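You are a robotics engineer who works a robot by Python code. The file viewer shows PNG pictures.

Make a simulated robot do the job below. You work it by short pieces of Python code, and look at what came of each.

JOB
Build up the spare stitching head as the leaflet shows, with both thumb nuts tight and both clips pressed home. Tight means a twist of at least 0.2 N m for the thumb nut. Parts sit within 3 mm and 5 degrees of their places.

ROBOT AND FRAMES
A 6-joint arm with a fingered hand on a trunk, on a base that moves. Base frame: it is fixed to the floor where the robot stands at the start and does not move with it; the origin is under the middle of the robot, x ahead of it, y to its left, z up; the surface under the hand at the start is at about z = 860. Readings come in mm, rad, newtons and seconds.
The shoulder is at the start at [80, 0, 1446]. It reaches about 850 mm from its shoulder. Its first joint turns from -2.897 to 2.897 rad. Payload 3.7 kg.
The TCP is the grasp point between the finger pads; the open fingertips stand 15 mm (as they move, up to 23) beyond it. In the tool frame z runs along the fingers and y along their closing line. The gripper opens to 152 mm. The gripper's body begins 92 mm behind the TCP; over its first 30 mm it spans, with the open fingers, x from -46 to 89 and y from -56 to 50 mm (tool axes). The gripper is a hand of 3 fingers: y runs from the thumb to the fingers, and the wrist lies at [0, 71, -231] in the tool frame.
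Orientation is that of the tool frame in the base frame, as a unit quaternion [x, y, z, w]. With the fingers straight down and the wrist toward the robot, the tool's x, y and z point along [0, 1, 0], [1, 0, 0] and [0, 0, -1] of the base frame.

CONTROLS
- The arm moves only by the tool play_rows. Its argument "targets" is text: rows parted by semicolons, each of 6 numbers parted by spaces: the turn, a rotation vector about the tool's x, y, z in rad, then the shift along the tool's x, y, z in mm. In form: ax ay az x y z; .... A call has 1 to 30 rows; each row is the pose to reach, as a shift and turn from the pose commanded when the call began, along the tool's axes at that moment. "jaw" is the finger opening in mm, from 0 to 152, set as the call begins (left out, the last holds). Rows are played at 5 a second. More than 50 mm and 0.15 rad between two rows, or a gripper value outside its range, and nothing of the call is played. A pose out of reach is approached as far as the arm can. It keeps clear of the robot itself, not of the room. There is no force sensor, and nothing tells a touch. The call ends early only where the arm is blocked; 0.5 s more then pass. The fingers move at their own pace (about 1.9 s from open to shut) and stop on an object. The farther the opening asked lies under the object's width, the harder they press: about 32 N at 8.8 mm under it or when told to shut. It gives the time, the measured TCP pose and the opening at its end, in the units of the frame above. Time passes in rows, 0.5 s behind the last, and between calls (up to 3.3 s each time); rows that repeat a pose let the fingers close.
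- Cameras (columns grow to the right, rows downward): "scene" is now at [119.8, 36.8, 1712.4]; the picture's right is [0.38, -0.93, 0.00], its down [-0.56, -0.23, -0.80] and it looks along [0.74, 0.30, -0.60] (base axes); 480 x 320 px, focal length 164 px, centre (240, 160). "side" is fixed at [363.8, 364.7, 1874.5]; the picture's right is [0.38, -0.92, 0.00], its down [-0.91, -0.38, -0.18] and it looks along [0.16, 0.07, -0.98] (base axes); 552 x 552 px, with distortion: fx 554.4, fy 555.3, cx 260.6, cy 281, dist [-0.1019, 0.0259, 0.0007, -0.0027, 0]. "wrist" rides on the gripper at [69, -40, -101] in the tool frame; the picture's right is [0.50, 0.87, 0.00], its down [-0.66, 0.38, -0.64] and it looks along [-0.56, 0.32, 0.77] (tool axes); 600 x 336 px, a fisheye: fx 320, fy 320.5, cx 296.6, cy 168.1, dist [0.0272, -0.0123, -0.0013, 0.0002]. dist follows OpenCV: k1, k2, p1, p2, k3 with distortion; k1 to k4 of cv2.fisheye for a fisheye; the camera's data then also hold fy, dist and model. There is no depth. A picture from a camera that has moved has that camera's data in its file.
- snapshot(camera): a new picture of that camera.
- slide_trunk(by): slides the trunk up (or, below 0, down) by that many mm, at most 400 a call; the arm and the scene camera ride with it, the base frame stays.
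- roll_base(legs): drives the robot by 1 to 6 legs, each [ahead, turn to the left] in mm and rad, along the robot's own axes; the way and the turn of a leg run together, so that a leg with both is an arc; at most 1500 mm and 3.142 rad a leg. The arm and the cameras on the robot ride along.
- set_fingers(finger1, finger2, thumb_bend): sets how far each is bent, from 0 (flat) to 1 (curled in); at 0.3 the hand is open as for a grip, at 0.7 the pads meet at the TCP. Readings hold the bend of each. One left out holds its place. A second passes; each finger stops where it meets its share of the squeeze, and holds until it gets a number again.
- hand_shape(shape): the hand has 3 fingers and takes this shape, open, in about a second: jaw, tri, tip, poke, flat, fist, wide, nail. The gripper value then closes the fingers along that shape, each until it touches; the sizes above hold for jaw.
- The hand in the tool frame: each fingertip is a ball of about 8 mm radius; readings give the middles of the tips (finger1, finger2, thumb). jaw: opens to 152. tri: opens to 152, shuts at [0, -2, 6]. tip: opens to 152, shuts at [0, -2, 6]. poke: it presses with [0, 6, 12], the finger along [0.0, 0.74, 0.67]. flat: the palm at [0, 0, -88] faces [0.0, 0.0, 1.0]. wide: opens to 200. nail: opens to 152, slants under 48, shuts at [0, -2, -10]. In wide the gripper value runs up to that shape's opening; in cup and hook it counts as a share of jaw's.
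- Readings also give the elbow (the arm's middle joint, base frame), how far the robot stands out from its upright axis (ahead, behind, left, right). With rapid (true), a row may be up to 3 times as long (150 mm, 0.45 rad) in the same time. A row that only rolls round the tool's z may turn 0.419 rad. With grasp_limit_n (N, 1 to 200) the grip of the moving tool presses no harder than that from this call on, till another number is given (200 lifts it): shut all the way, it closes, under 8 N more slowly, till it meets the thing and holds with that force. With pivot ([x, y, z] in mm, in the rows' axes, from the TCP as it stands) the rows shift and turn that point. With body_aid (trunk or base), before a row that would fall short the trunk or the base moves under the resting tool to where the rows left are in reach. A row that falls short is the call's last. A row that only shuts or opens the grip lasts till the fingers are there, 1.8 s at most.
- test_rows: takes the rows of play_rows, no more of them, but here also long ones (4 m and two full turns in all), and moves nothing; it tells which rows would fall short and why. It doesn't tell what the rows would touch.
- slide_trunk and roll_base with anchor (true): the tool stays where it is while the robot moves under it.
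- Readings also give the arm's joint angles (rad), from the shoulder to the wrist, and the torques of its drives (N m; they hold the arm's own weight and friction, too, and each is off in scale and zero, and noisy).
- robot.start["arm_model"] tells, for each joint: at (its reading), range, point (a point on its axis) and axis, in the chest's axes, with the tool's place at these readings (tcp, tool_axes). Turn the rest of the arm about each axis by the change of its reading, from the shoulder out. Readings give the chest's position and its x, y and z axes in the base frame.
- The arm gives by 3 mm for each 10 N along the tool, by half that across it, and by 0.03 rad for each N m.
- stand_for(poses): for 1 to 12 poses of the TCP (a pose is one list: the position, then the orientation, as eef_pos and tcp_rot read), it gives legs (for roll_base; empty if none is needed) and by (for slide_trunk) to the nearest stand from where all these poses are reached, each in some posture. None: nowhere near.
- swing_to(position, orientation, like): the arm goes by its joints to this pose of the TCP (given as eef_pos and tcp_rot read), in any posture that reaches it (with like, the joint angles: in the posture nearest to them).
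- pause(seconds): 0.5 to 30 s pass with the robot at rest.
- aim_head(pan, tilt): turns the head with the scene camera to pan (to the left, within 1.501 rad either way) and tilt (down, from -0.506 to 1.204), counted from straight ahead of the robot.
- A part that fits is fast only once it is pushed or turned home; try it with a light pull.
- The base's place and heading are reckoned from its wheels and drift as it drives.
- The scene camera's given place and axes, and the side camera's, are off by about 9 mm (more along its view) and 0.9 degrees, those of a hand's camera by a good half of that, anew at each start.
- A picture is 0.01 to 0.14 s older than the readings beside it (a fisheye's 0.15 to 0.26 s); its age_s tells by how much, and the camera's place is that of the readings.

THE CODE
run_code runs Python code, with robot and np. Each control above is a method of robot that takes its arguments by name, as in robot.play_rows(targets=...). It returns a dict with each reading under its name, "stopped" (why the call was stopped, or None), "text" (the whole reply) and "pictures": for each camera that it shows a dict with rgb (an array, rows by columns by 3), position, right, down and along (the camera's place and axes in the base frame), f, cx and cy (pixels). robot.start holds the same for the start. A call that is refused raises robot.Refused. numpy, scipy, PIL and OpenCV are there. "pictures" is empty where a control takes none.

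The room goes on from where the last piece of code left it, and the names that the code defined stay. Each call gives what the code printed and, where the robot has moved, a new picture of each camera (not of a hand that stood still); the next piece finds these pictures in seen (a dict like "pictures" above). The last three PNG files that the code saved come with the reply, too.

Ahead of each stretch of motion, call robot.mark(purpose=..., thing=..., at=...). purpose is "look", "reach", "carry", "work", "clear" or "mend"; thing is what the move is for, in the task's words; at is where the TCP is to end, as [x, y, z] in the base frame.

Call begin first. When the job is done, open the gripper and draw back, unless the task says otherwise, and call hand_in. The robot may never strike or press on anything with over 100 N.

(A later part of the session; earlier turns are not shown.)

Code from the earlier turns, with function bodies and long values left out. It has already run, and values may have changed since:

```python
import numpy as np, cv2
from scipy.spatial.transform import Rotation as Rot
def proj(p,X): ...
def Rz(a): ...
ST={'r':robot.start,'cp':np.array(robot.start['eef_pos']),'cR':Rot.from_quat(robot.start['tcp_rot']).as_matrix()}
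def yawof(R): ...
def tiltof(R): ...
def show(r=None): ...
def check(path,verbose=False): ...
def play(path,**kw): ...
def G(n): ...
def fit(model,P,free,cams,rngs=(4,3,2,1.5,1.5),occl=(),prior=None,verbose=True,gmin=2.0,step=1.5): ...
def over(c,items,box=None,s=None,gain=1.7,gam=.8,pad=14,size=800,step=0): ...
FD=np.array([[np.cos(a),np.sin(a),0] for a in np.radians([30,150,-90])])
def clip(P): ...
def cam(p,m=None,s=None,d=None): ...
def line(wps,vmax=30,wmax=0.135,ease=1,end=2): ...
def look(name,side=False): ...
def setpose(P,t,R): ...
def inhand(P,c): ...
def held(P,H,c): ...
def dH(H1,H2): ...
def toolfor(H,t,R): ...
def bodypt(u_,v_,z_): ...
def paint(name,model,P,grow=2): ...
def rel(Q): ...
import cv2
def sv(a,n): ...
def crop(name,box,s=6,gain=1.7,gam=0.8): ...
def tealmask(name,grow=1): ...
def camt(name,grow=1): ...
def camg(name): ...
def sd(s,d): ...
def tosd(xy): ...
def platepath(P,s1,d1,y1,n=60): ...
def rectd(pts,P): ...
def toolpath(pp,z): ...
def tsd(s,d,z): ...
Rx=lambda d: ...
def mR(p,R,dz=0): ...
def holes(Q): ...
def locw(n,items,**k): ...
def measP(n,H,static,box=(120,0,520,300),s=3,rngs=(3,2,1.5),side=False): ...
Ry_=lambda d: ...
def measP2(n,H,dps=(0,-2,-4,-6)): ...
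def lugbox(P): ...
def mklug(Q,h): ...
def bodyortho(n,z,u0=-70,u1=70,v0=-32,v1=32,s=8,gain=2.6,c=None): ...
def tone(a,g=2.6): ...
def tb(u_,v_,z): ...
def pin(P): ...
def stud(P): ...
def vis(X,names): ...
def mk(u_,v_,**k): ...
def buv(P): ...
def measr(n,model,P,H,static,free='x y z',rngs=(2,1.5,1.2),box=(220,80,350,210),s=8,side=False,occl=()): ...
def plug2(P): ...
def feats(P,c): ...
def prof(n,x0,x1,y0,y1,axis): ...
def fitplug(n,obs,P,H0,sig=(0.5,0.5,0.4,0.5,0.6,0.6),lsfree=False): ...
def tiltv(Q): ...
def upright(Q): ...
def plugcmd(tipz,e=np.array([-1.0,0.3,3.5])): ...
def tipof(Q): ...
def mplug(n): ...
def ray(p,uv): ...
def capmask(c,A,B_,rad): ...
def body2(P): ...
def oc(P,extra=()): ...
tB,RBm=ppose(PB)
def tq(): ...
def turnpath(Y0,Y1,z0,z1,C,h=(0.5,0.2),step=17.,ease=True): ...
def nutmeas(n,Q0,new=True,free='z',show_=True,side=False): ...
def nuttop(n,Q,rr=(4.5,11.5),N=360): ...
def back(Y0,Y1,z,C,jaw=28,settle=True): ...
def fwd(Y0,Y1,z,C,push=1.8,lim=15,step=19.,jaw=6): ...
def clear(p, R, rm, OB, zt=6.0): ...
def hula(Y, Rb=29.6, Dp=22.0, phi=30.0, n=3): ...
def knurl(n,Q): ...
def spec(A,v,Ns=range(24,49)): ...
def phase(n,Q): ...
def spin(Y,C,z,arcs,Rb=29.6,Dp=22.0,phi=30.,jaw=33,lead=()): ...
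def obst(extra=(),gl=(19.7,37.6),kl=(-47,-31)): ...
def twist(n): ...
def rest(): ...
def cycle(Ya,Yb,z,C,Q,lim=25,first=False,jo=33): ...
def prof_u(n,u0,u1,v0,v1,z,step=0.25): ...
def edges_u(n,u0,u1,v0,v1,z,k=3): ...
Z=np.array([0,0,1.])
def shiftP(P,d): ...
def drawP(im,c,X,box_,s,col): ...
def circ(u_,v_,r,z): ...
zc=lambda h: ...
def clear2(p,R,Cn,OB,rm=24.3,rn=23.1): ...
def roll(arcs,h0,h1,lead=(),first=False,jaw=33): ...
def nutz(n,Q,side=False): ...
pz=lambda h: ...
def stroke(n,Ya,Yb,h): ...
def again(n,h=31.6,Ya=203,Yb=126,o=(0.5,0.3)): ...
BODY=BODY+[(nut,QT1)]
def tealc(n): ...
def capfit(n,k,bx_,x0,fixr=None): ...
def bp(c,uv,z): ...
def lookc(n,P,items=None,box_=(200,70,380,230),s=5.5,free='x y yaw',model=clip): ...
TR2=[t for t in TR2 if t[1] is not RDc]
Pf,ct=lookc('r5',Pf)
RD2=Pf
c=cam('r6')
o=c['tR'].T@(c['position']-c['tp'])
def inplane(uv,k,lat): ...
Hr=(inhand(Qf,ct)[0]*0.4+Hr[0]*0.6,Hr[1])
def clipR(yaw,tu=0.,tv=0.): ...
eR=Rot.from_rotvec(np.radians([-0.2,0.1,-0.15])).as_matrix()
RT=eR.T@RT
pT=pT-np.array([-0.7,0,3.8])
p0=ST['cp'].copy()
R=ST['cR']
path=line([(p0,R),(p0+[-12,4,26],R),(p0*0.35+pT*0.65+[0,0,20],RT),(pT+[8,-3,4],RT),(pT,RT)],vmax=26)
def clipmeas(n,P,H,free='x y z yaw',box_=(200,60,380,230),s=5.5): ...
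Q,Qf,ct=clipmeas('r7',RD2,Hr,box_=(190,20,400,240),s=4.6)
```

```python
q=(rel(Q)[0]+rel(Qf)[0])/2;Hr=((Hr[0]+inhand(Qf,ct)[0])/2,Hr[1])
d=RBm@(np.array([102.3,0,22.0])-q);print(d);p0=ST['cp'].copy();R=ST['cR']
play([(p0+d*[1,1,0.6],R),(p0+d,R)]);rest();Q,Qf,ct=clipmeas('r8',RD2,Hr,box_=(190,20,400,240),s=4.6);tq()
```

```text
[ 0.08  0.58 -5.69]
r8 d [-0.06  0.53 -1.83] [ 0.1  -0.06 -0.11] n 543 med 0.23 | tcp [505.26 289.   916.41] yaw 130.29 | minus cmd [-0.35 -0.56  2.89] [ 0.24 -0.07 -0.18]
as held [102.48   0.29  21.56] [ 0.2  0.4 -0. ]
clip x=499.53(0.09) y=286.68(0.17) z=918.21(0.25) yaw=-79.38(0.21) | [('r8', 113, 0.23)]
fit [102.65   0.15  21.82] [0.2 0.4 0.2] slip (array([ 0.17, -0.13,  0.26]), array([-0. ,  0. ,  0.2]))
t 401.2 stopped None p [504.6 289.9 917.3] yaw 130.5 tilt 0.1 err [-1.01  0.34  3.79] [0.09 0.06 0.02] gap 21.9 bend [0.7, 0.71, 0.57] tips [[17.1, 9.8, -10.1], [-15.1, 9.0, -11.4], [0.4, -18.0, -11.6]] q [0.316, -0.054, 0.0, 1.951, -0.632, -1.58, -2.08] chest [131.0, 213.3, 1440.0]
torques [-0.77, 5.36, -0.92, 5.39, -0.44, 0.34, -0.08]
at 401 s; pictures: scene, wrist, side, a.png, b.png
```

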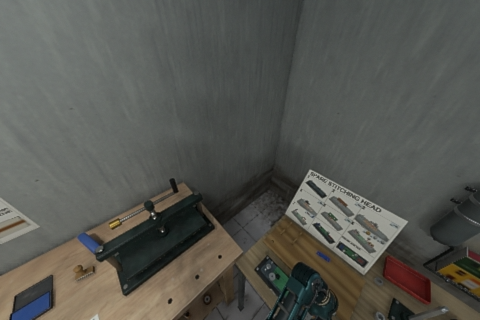

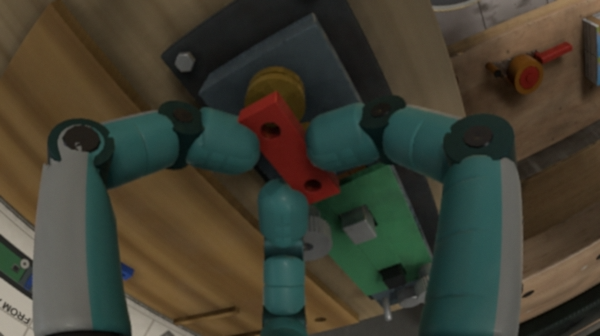

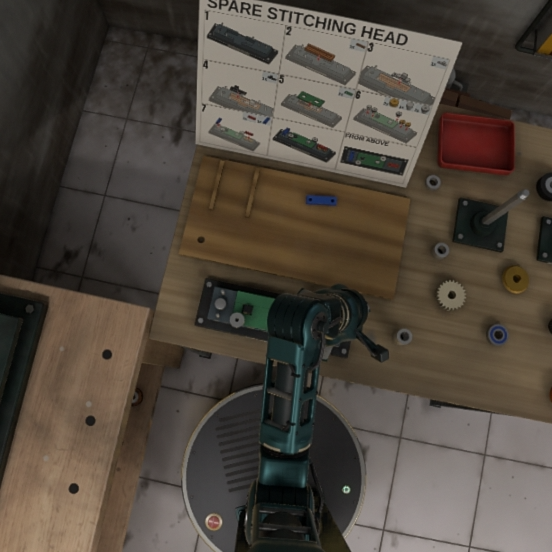

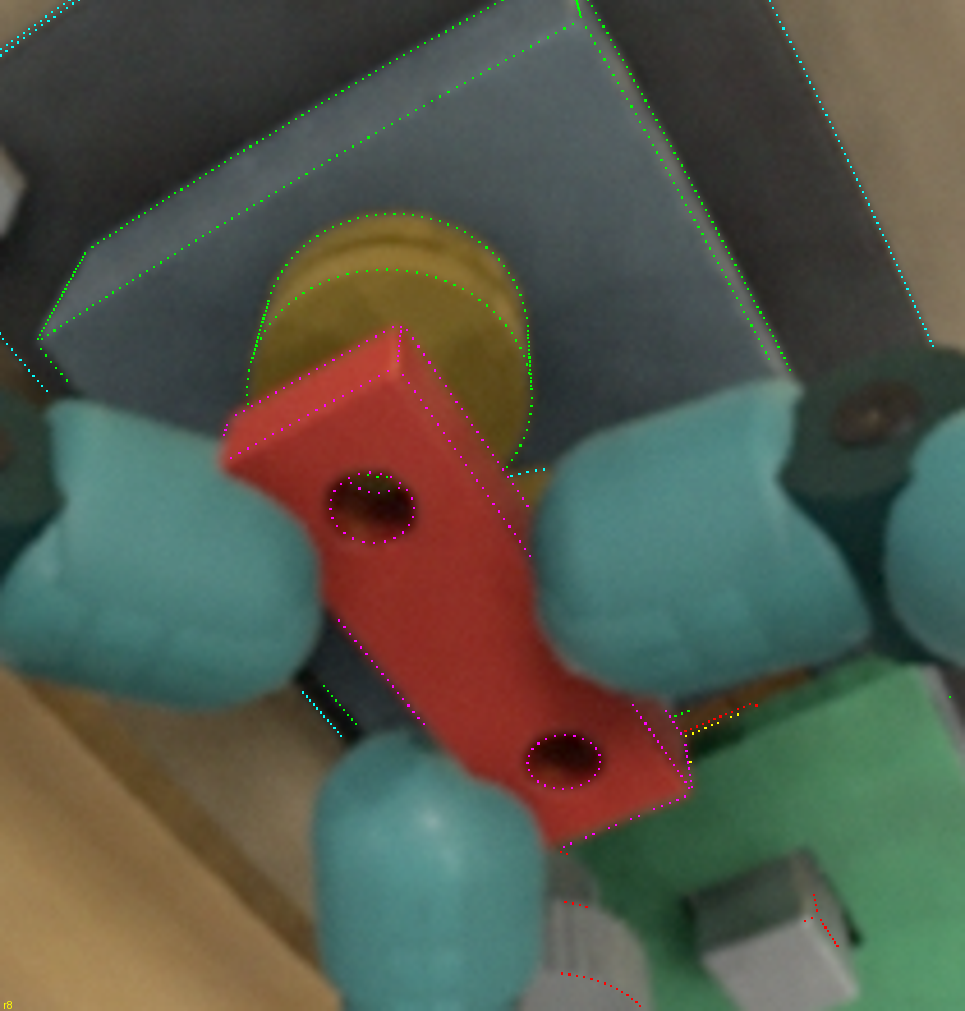

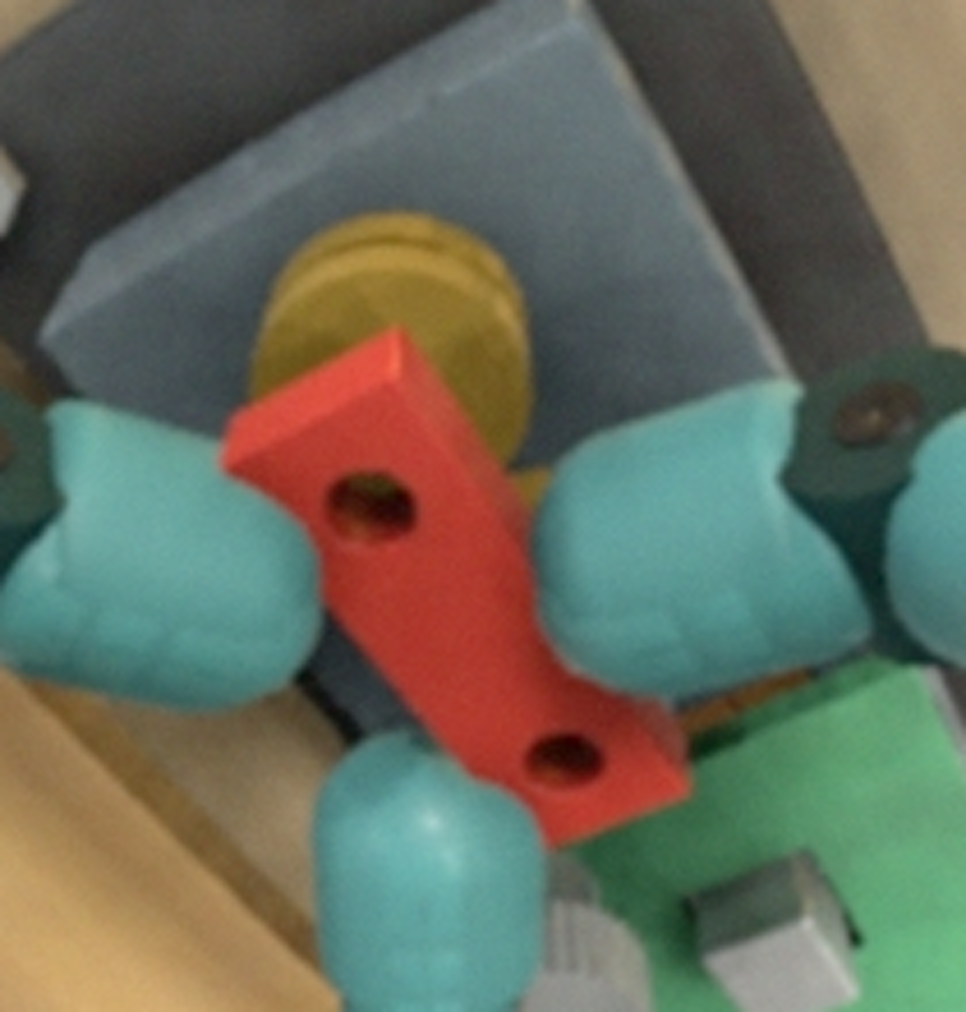

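```python
d=RBm@np.array([-0.25,-0.15,0]);p0=ST['cp'].copy();R=ST['cR']
play([(p0+d-1.2*Z,R),(p0+d-3.0*Z,R)]);rest();Q,Qf,ct=clipmeas('r9',RD2,Hr,box_=(190,20,400,240),s=4.6);tq()
```

```text
r9 d [-0.39  0.24 -0.49] [ 0.17 -0.1  -0.1 ] n 532 med 0.25 | tcp [505.39 289.03 915.11] yaw 130.08 | minus cmd [-0.03 -0.75  4.6 ] [ 0.27 -0.16 -0.39]
as held [102.45   0.41  20.25] [ 0.3  0.4 -0.2]
clip x=499.61(0.09) y=286.67(0.16) z=916.92(0.24) yaw=-79.62(0.21) | [('r9', 110, 0.23)]
fit [102.68   0.23  20.52] [ 0.3  0.4 -0.1] slip (array([ 0.23, -0.18,  0.27]), array([-0.  ,  0.  ,  0.17]))
t 402.7 stopped None p [505.1 289.5 915.7] yaw 130.2 tilt 0.3 err [-0.32 -0.28  5.19] [ 0.23 -0.01 -0.23] gap 22.0 bend [0.7, 0.71, 0.57] tips [[17.1, 9.8, -10.1], [-15.1, 9.0, -11.4], [0.4, -18.0, -11.6]] q [0.314, -0.054, 0.0, 1.946, -0.634, -1.578, -2.072] chest [130.1, 212.7, 1440.6]
torques [-1.34, 4.42, -0.95, 4.15, 0.02, -0.09, -0.23]
at 403 s; pictures: scene, wrist, side, a.png, b.png
```

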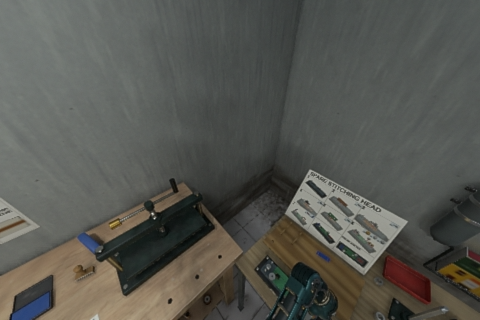

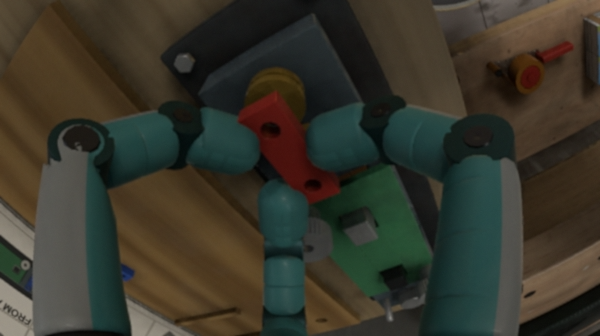

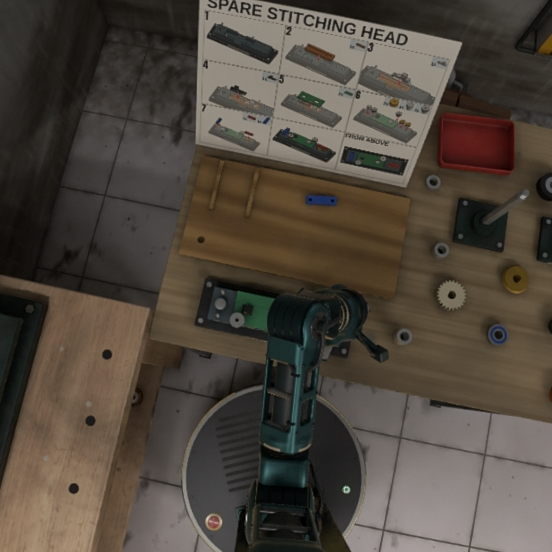

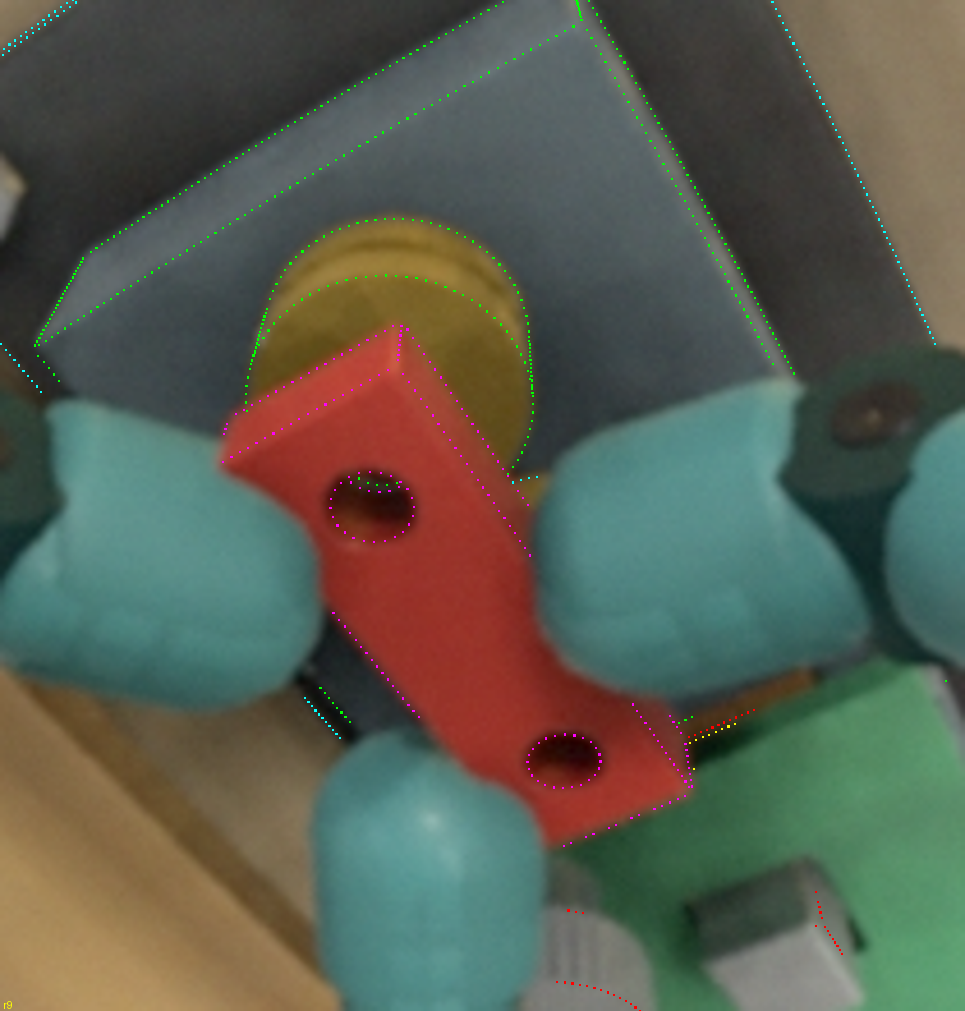

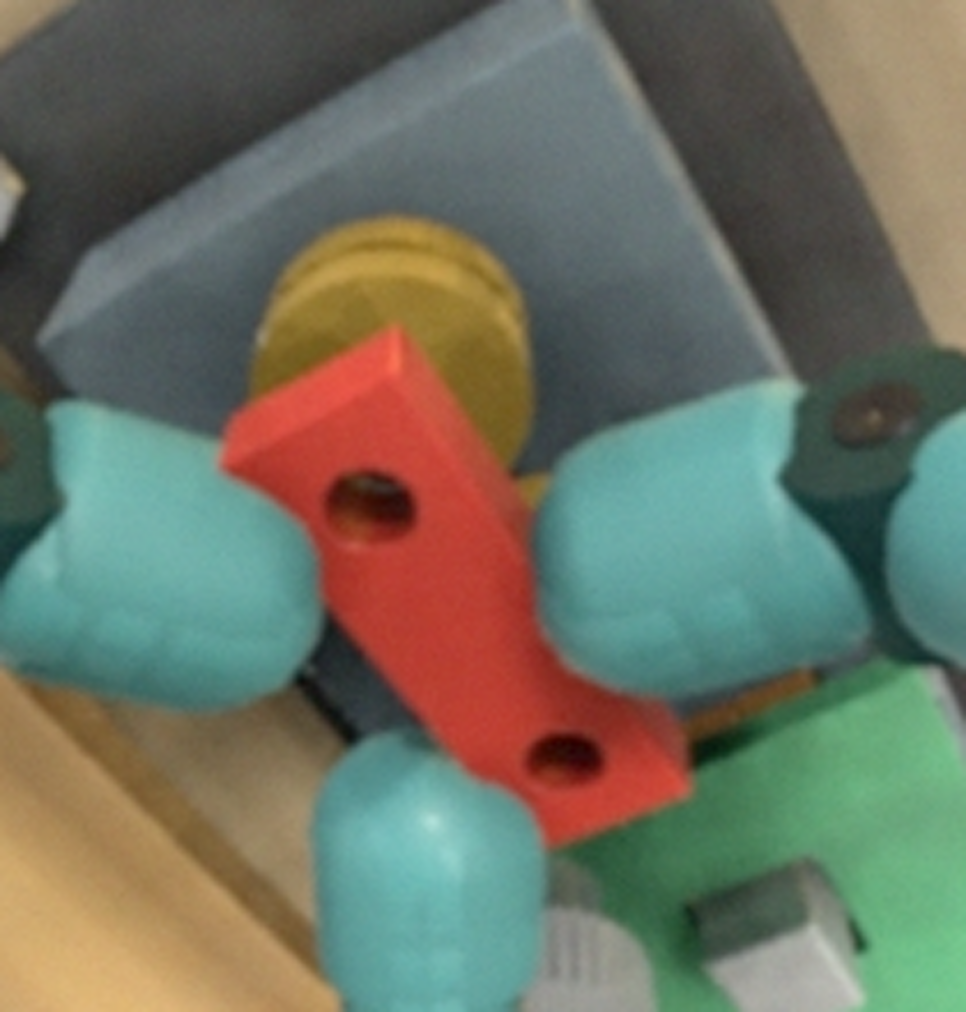

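```python
p0=ST['cp'].copy();R=ST['cR']
play([(p0+0.6*Z,R)]*2,jaw=32,grasp_limit_n=5);rest()
look('r10');G('r10')['fm']=tealmask('r10',3);paint('r10',clip,Qf,8);c=locw('r10',BODY+TR2);ct=camt('r10',2);show();tq()
for dz in (0,-3,-6):
    Qa=fit(clip,dict(Qf,z=Qf['z']+dz),'x y z yaw rx ry',[ct],rngs=(4,3,2,1.5,1.2));print(np.round(rel(Qa)[0],2),np.round(rel(Qa)[1],1))
sv(over(ct,[(clip,Qa)]+BODY,box=(190,20,400,240),s=4.6),'a.png');sv(crop('r10',(190,20,400,240),4.6,2.2),'b.png')
```

```text
r10 d [-0.74  0.11 -1.26] [ 0.06 -0.02 -0.09] n 591 med 0.26 | tcp [504.39 288.75 915.67] yaw 130.22 | minus cmd [-1.03 -1.03  4.56] [ 0.33 -0.09 -0.26]
t 404.7 stopped None p [504.2 289.8 917.2] yaw 130.5 tilt 0.3 err [-1.22  0.02  6.09] [ 0.17 -0.15  0.02] gap 32.6 bend [0.67, 0.66, 0.53] tips [[22.4, 12.0, -10.3], [-21.8, 12.5, -9.1], [-0.1, -23.5, -10.0]] q [0.314, -0.056, 0.0, 1.95, -0.632, -1.578, -2.075] chest [130.5, 211.6, 1440.8]
torques [-0.93, 4.85, -1.3, 3.4, -0.1, 0.25, -0.02]
clip x=498.26(0.34) y=285.17(1.15) z=918.56(1.49) yaw=-79.54(0.70) rx=-4.58(2.70) ry=-3.29(1.77) | [('r10', 48, 0.24)]
[103.91  -1.38  22.17] [-4.6 -3.3  0. ]
clip x=496.62(0.19) y=282.43(0.57) z=921.05(0.80) yaw=-79.07(0.43) rx=2.34(1.20) ry=-0.93(1.01) | [('r10', 89, 0.27)]
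[106.3   -3.48  24.65] [ 2.3 -0.9  0.5]
clip x=499.18(0.15) y=287.72(0.32) z=908.76(0.45) yaw=-79.49(0.22) rx=0.93(0.94) ry=-1.39(0.46) | [('r10', 157, 0.21)]
[101.57  -0.01  12.37] [ 0.9 -1.4  0.1]
at 405 s; pictures: scene, wrist, side, a.png, b.png
```

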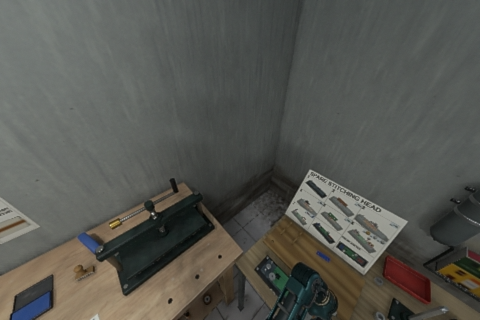

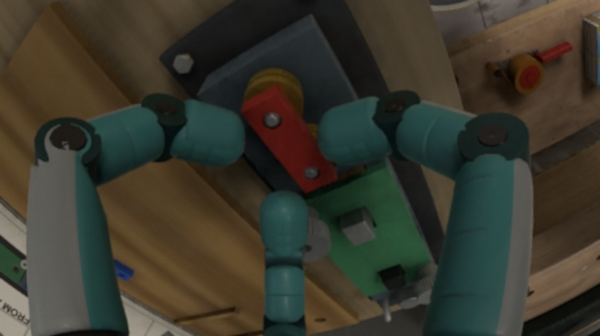

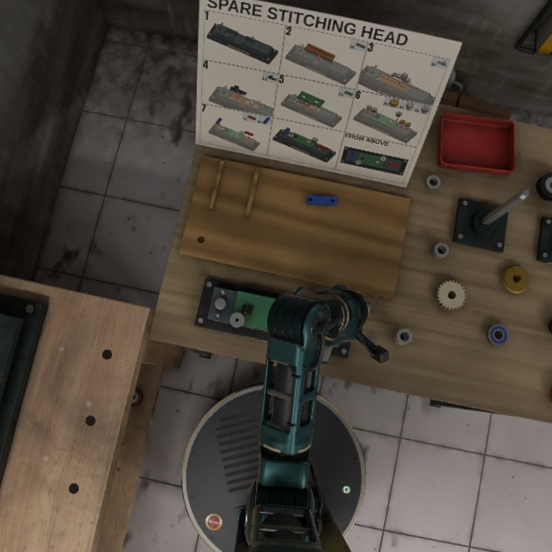

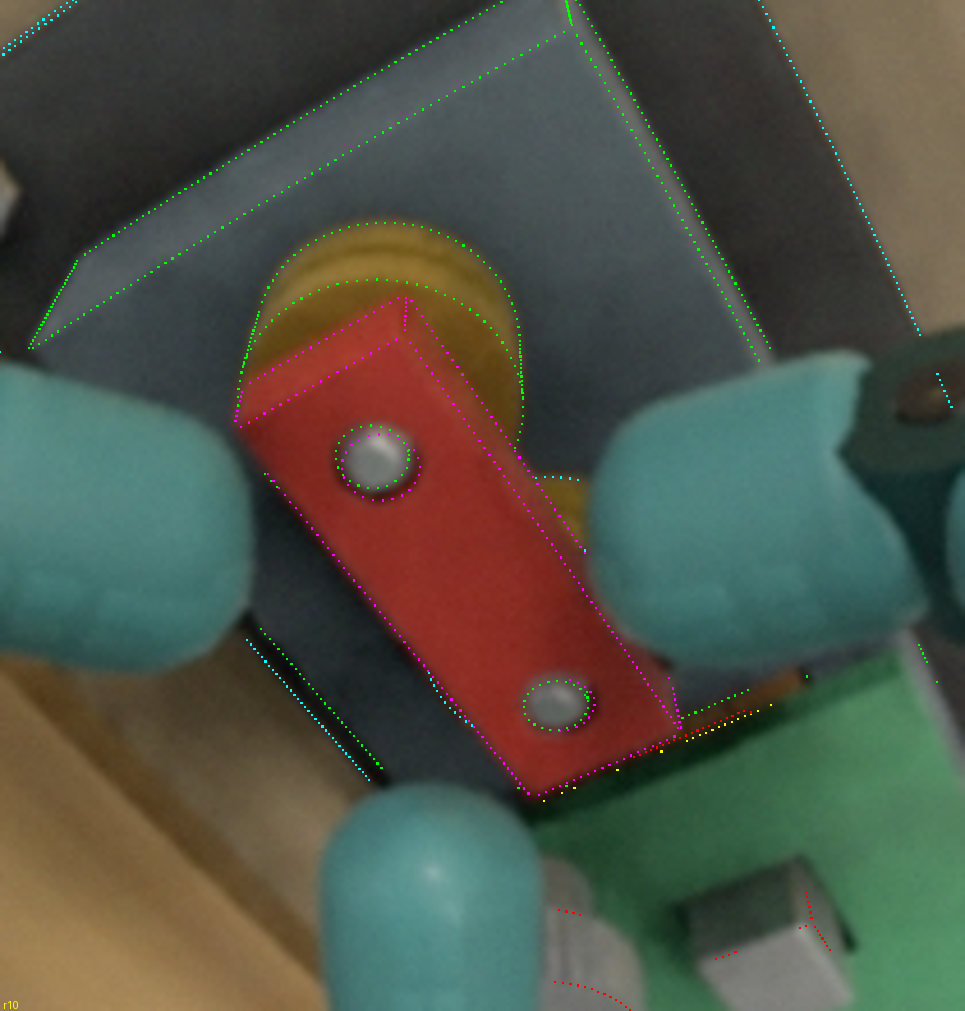

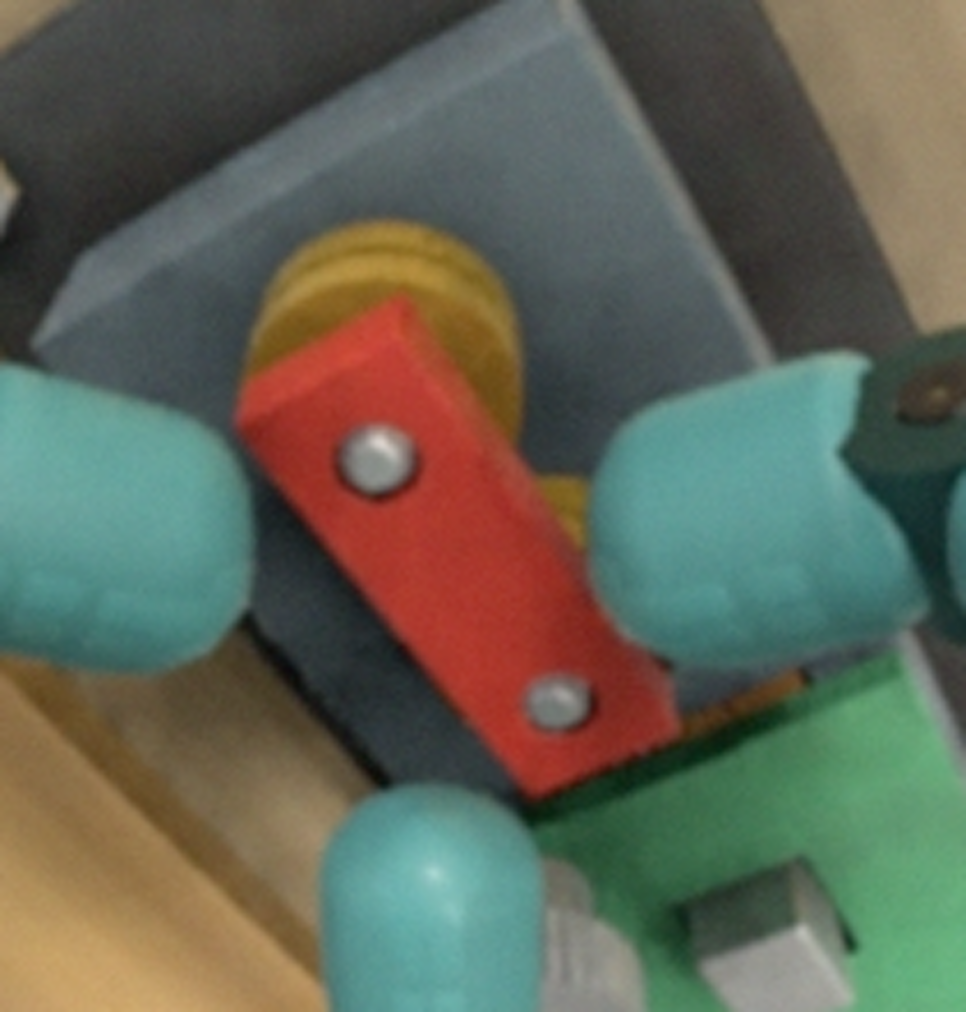

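```python
RD3=setpose(RD2,bodypt(102.3,0,13),RBm)
def clipz(n,P,new=True,box_=(190,20,400,240),s=4.6,tilt='ry'):
    if new: look(n)
    G(n)['fm']=tealmask(n,3);G(n).pop('fm0',None);paint(n,clip,P,5);c=locw(n,BODY+TR2,verbose=False);ct=camt(n,2)
    Qz=fit(clip,dict(P),'z',[ct],rngs=(4,3,2,1.5,1.2),verbose=False);Qx=fit(clip,dict(Qz),'x y z yaw',[ct],rngs=(2,1.5,1.2),verbose=False)
    print(n,'tcp',np.round(RBm.T@(c['tp']-tB),2),'err',np.round(c['tp']-ST['cp'],2),'clip z %.2f'%rel(Qz)[0][2],'free',np.round(rel(Qx)[0],2),np.round(rel(Qx)[1],1))
    sv(over(ct,[(clip,Qz)]+BODY,box=box_,s=s),'a.png');sv(crop(n,box_,s,2.2),'b.png');return Qz,Qx,ct
Qz,Qx,ct=clipz('r10',RD3,new=False,box_=(230,70,350,200),s=8)
x1=capfit('r10',0,(310,92,372,172),[27,-9,1.2,10])
```

```text
r10 tcp [101.5    5.31  19.26] err [-1.03 -1.03  4.54] clip z 12.30 free [101.27   0.2   11.67] [0.  0.  0.4]
r10 0 r 29.7 z -7.7 slant 62 rho 12.4 rms 0.82 153
at 405 s; pictures: a.png, b.png
```

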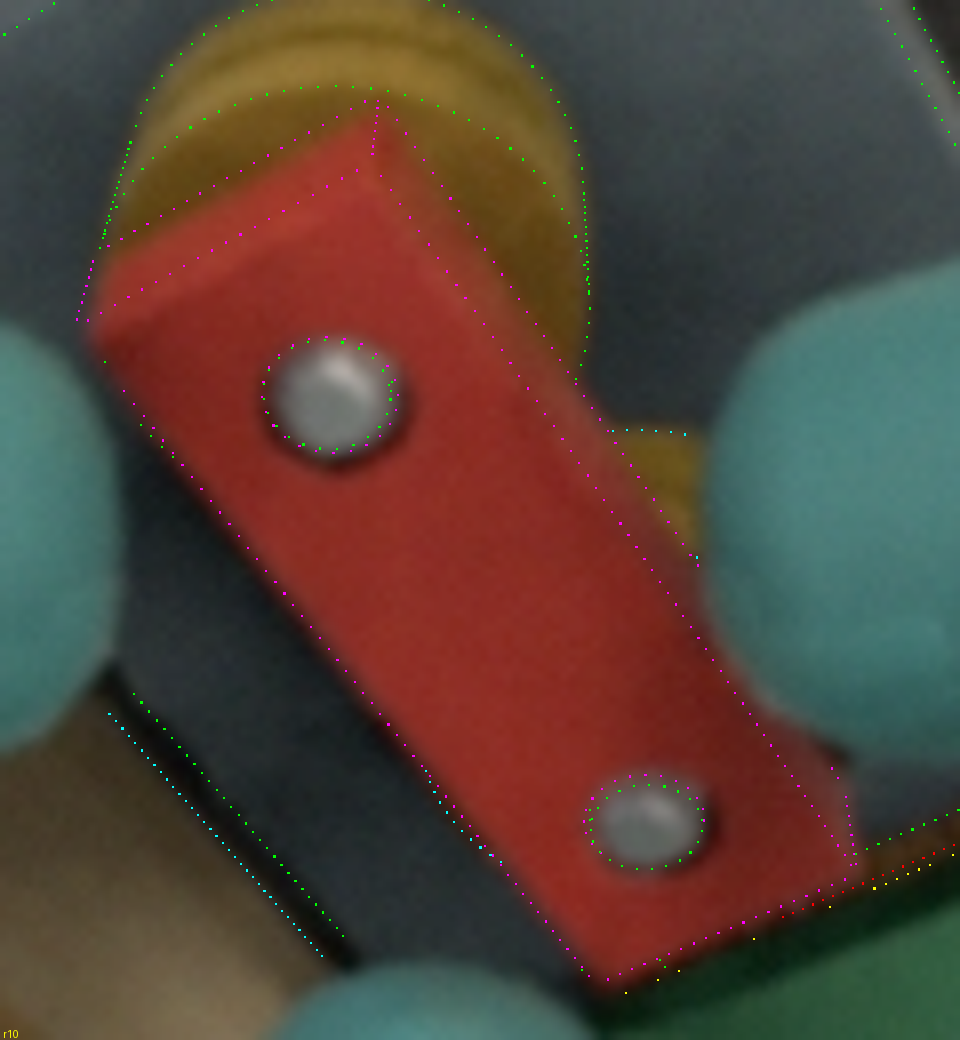

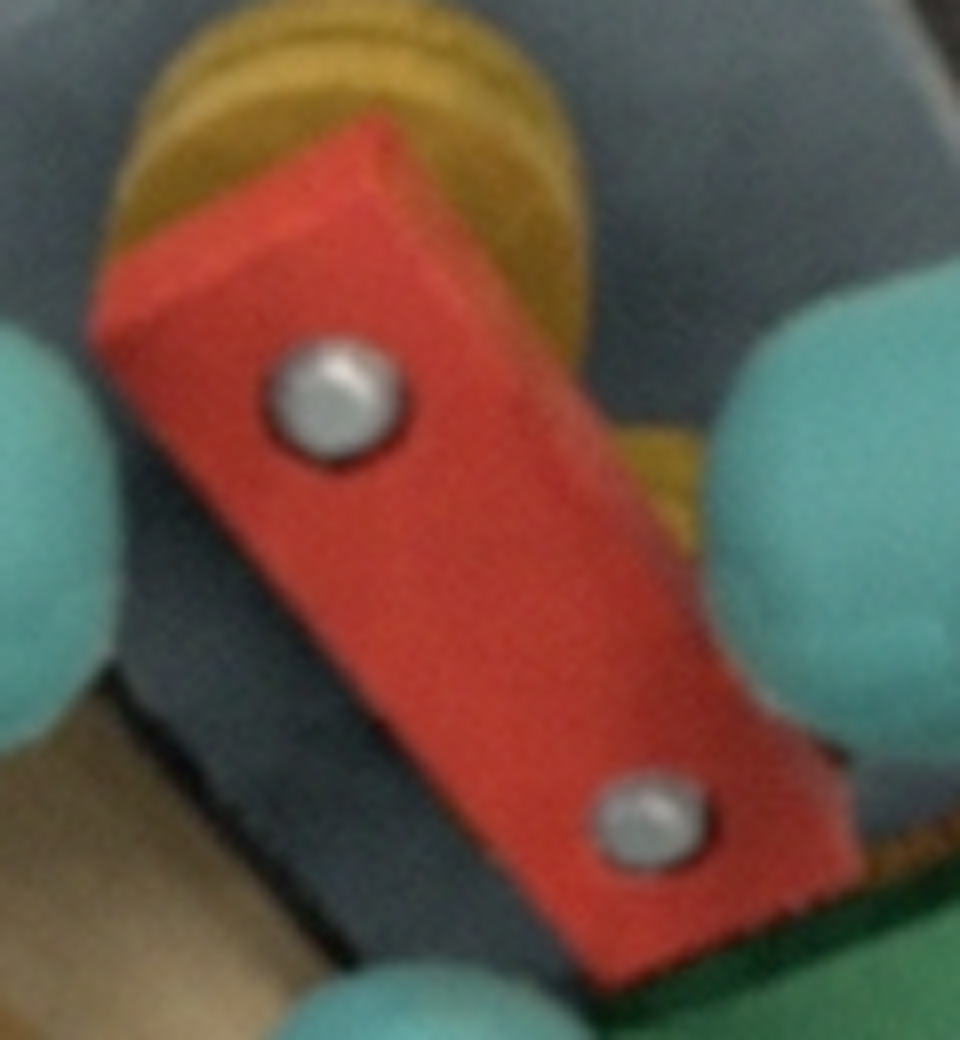

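```python
c=cam('r10');R=ST['cR'];p0=ST['cp'].copy();f1=R@FD[0]
ctr=bodypt(102.3,0,0);pP=np.r_[(ctr-27.5*f1)[:2],896.4+19.8]-np.array([-0.7,-0.5,3.2])
robot.mark(purpose='work',thing='red clip',at=[float(x) for x in pP])
print(p0,pP)
path=[(p0+[0,0,6]+(pP-p0)*[0.12,0.12,0],R),(pP*[1,1,0]*0.7+p0*[1,1,0]*0.3+[0,0,p0[2]+9],R),(pP+[0,0,5],R),(pP+[0,0,1.5],R)]
play(path,grasp_limit_n=200);rest();Qz,Qx,ct=clipz('r11',RD3);show();tq()
```

```text
[505.42 289.78 911.11] [527.06 292.5  913.  ]
r11 tcp [101.81  26.53  21.95] err [-1.74 -0.2   3.84] clip z 14.42 free [101.53   0.11  12.42] [0.  0.  0.2]
t 406.3 stopped None p [525.3 293.7 920.2] yaw 130.5 tilt 0.1 err [-1.76  1.2   5.7 ] [-0.06  0.13  0.02] gap 32.6 bend [0.67, 0.66, 0.53] tips [[22.4, 12.0, -10.3], [-22.2, 11.8, -9.1], [-0.1, -23.5, -10.0]] q [0.321, 0.007, 0.0, 1.89, -0.634, -1.578, -2.086] chest [130.6, 212.3, 1441.7]
torques [-0.24, 6.15, -1.2, 5.19, -0.43, 0.32, -0.02]
at 406 s; pictures: scene, wrist, side, a.png, b.png
```

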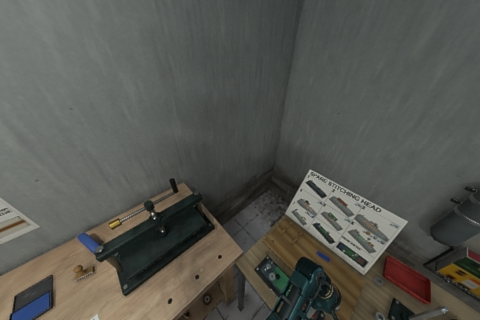

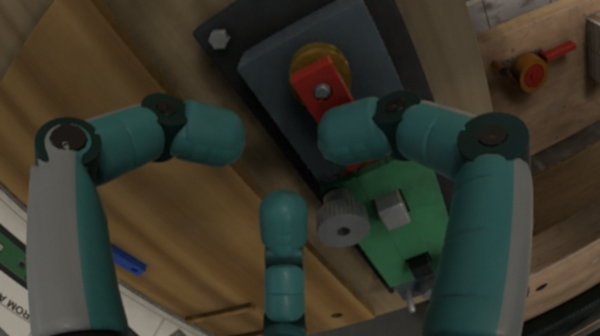

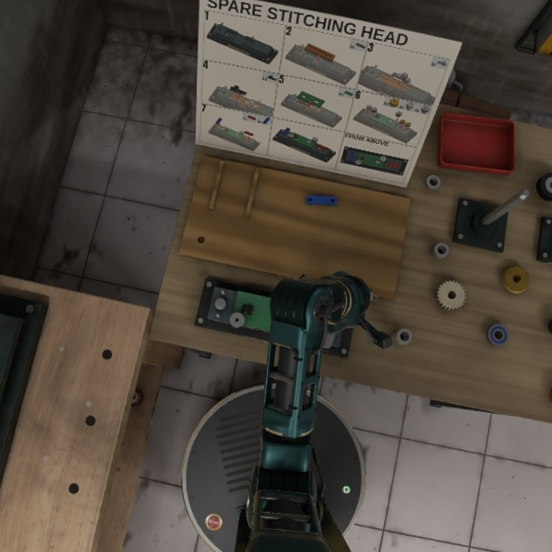

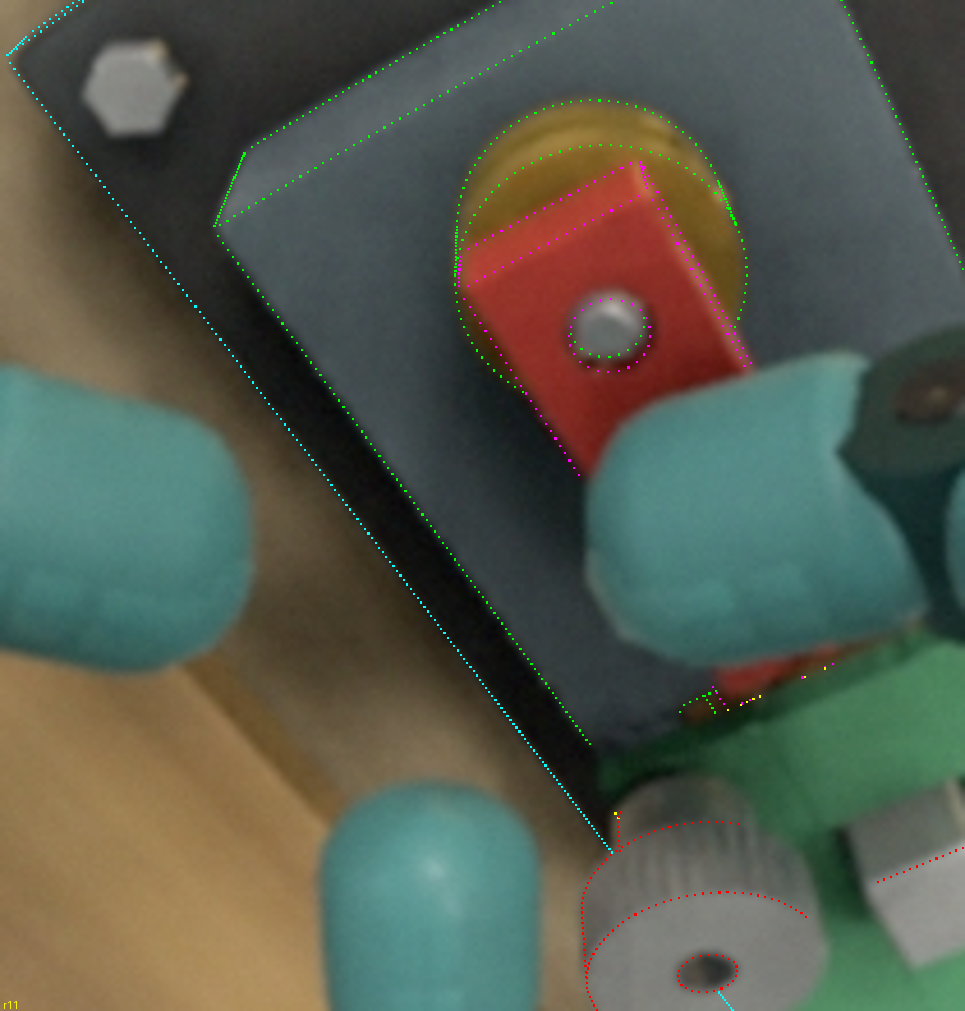

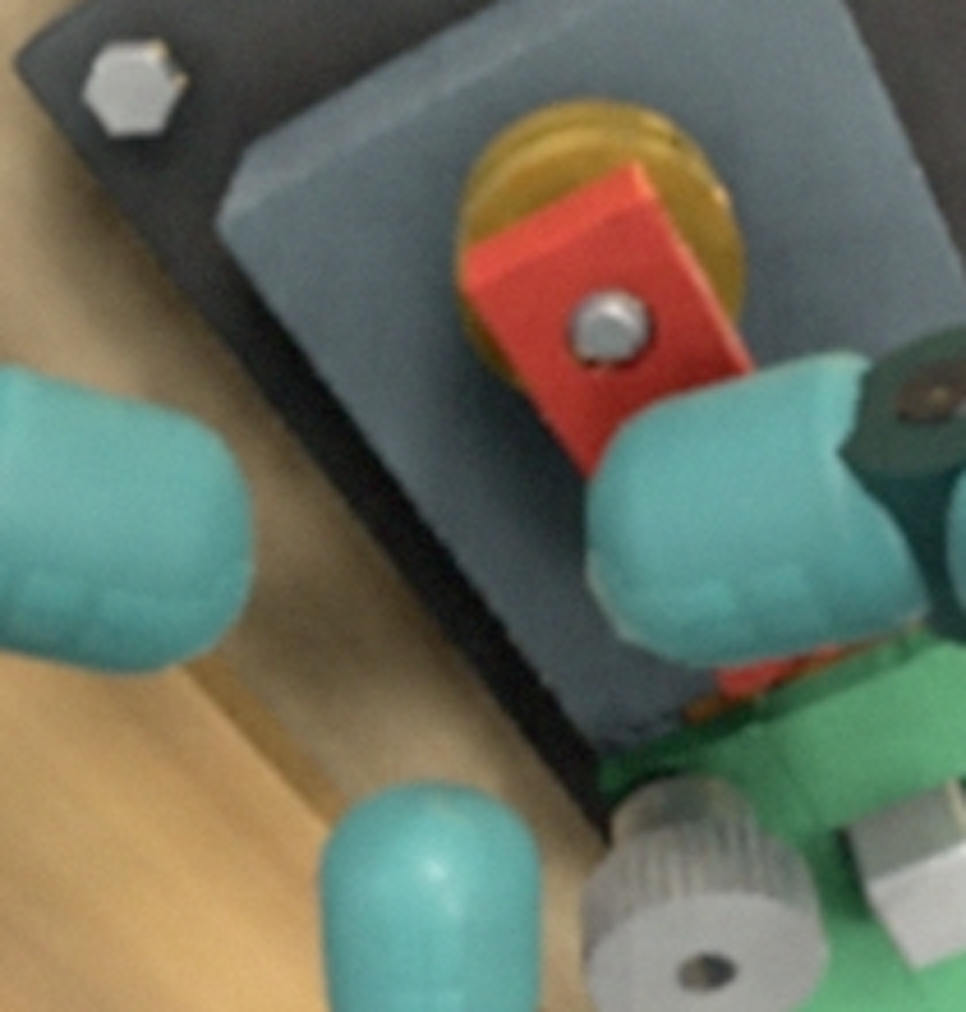

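```python
p0=ST['cp'].copy();pPr=p0.copy()
play([(p0-z*Z,R) for z in (2.5,5,7)]);rest();Qz,Qx,ct=clipz('r12',RD3);show();tq()
def rect(n,z,u0=90,u1=136,v0=-16,v1=16,s=14,gain=2.0):
    c=cam(n);uu,vv=np.meshgrid(np.arange(u0,u1,1/s),np.arange(v1,v0,-1/s));P=np.c_[uu.ravel(),vv.ravel(),np.full(uu.size,z)]@RBm.T+tB
    uv=proj(c,P)[:,:2].astype(np.float32).reshape(uu.shape+(2,));im=cv2.remap(G(n)['rgb'],uv[...,0],uv[...,1],cv2.INTER_CUBIC).astype(float)
    im=np.clip(255*(np.clip(im*gain/255,0,1))**0.8,0,255).astype(np.uint8)
    for u_ in range(int(np.ceil(u0/5))*5,int(u1),5): cv2.line(im,(int((u_-u0)*s),0),(int((u_-u0)*s),12),(255,255,0),1)
    return im
sv(np.vstack([rect(n,12.1,s=10) for n in ('r10','r11','r12')]),'a.png')
```

```text
r12 tcp [102.6   26.25  17.68] err [-1.87 -1.03  6.58] clip z 14.07 free [102.44  -0.38  14.68] [0.  0.  0.5]
t 407.8 stopped None p [525.6 291.4 915.1] yaw 130.5 tilt 0.4 err [-1.46 -1.1   7.6 ] [-0.25  0.31  0.02] gap 32.4 bend [0.68, 0.66, 0.53] tips [[21.0, 11.7, -11.8], [-22.2, 11.8, -9.1], [-0.1, -23.5, -10.0]] q [0.325, 0.01, 0.0, 1.869, -0.634, -1.566, -2.08] chest [128.4, 212.2, 1440.5]
torques [-0.8, 6.68, -0.99, 2.43, -0.02, 0.89, 0.24]
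at 408 s; pictures: scene, wrist, side, b.png, a.png
```

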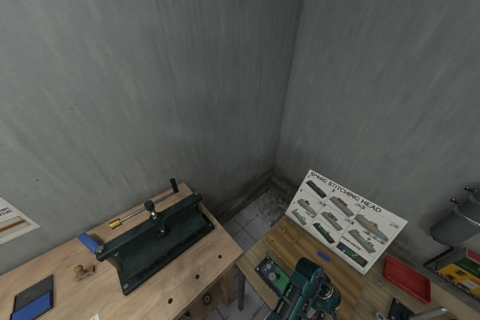

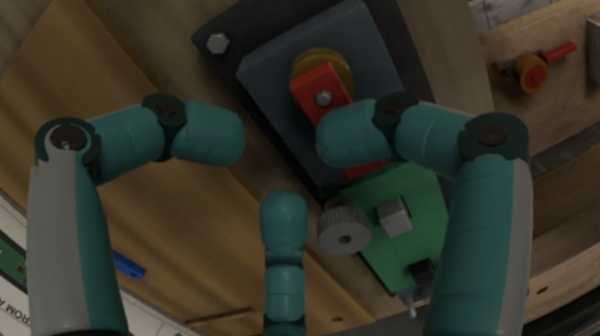

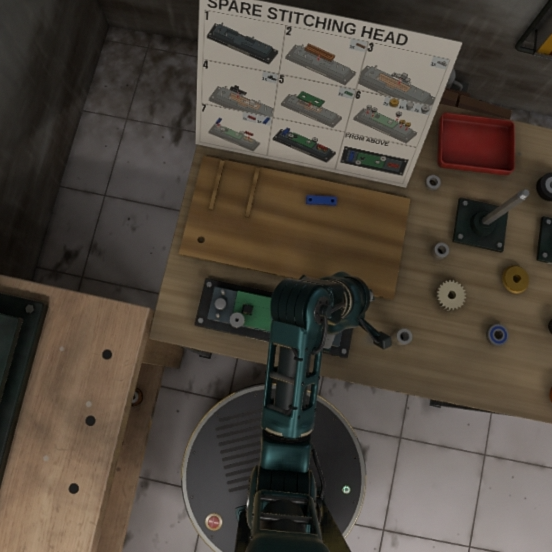

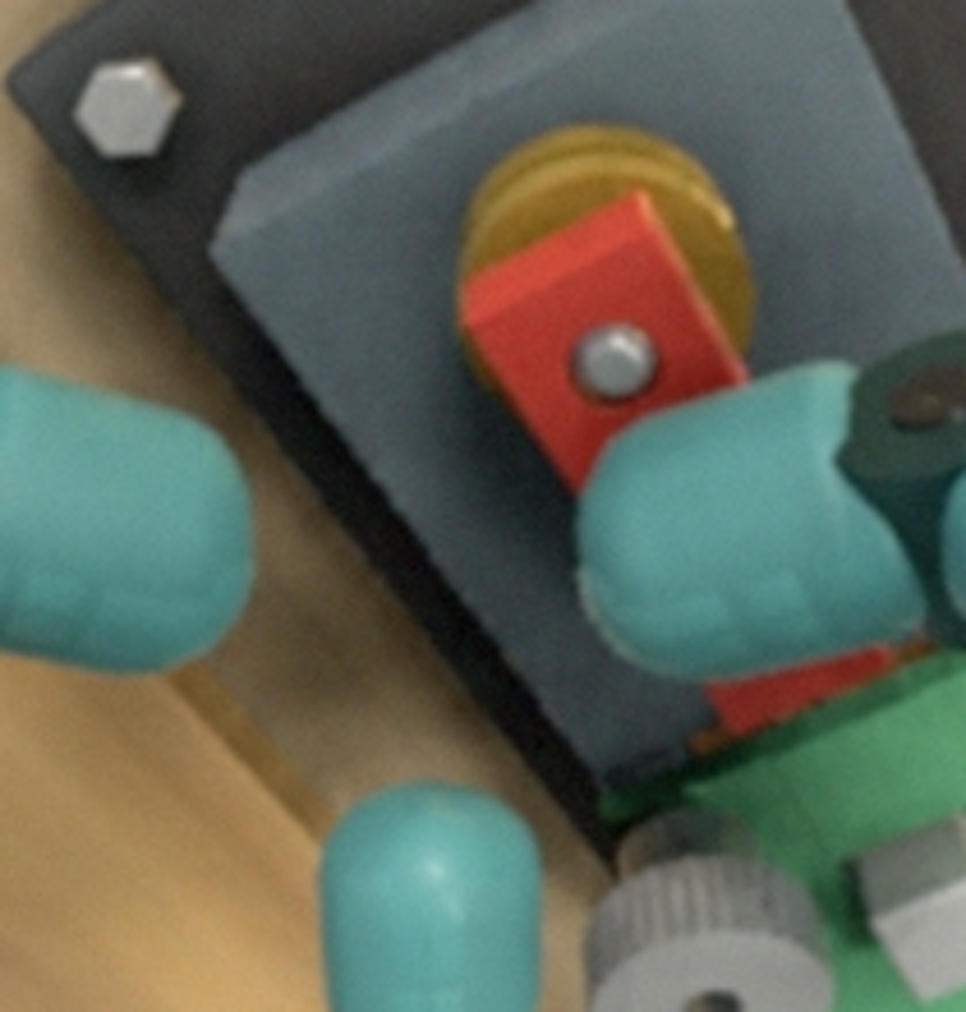

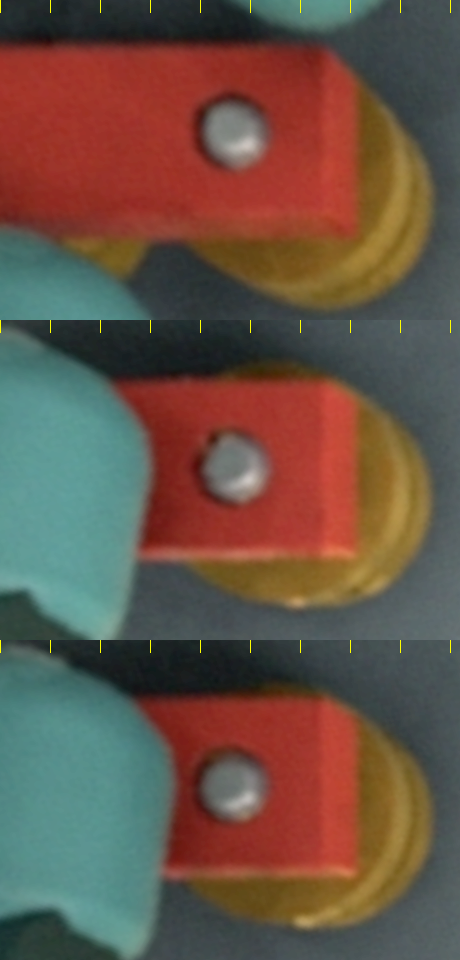

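```python
p0=ST['cp'].copy()
play([(p0-z*Z,R) for z in (2.5,5,7.5)]);rest();Qz,Qx,ct=clipz('r13',RD3);show();tq()
sv(np.vstack([rect(n,12.1,s=10) for n in ('r11','r12','r13')]),'a.png')
for n in ('r10','r11','r12','r13'): print(n,edges_u(n,123,130,-4,3,12.1,1),edges_u(n,120,124.5,-2,4,12.1,1))
```

```text
r13 tcp [102.64  25.32  16.08] err [-2.78 -1.24 12.48] clip z 13.90 free [101.53   0.14  12.36] [0.  0.  0.6]
t 409.1 stopped None p [523.7 292.  915.2] yaw 130.5 tilt 0.6 err [-3.36 -0.5  15.2 ] [-0.22  0.56  0.02] gap 32.7 bend [0.69, 0.66, 0.53] tips [[19.5, 12.1, -11.8], [-22.2, 11.8, -9.1], [-0.1, -23.5, -10.0]] q [0.325, 0.014, 0.0, 1.857, -0.634, -1.564, -2.079] chest [127.2, 212.6, 1440.4]
torques [-0.84, 3.57, -1.04, -1.26, 0.77, 1.25, 0.67]
r10 [(6.6, 125.68)] [(3.5, 122.13)]
r11 [(7.2, 125.61)] [(3.9, 122.13)]
r12 [(7.8, 125.7)] [(4.3, 122.08)]
r13 [(8.5, 125.74)] [(4.5, 122.13)]
at 409 s; pictures: scene, wrist, side, b.png, a.png
```

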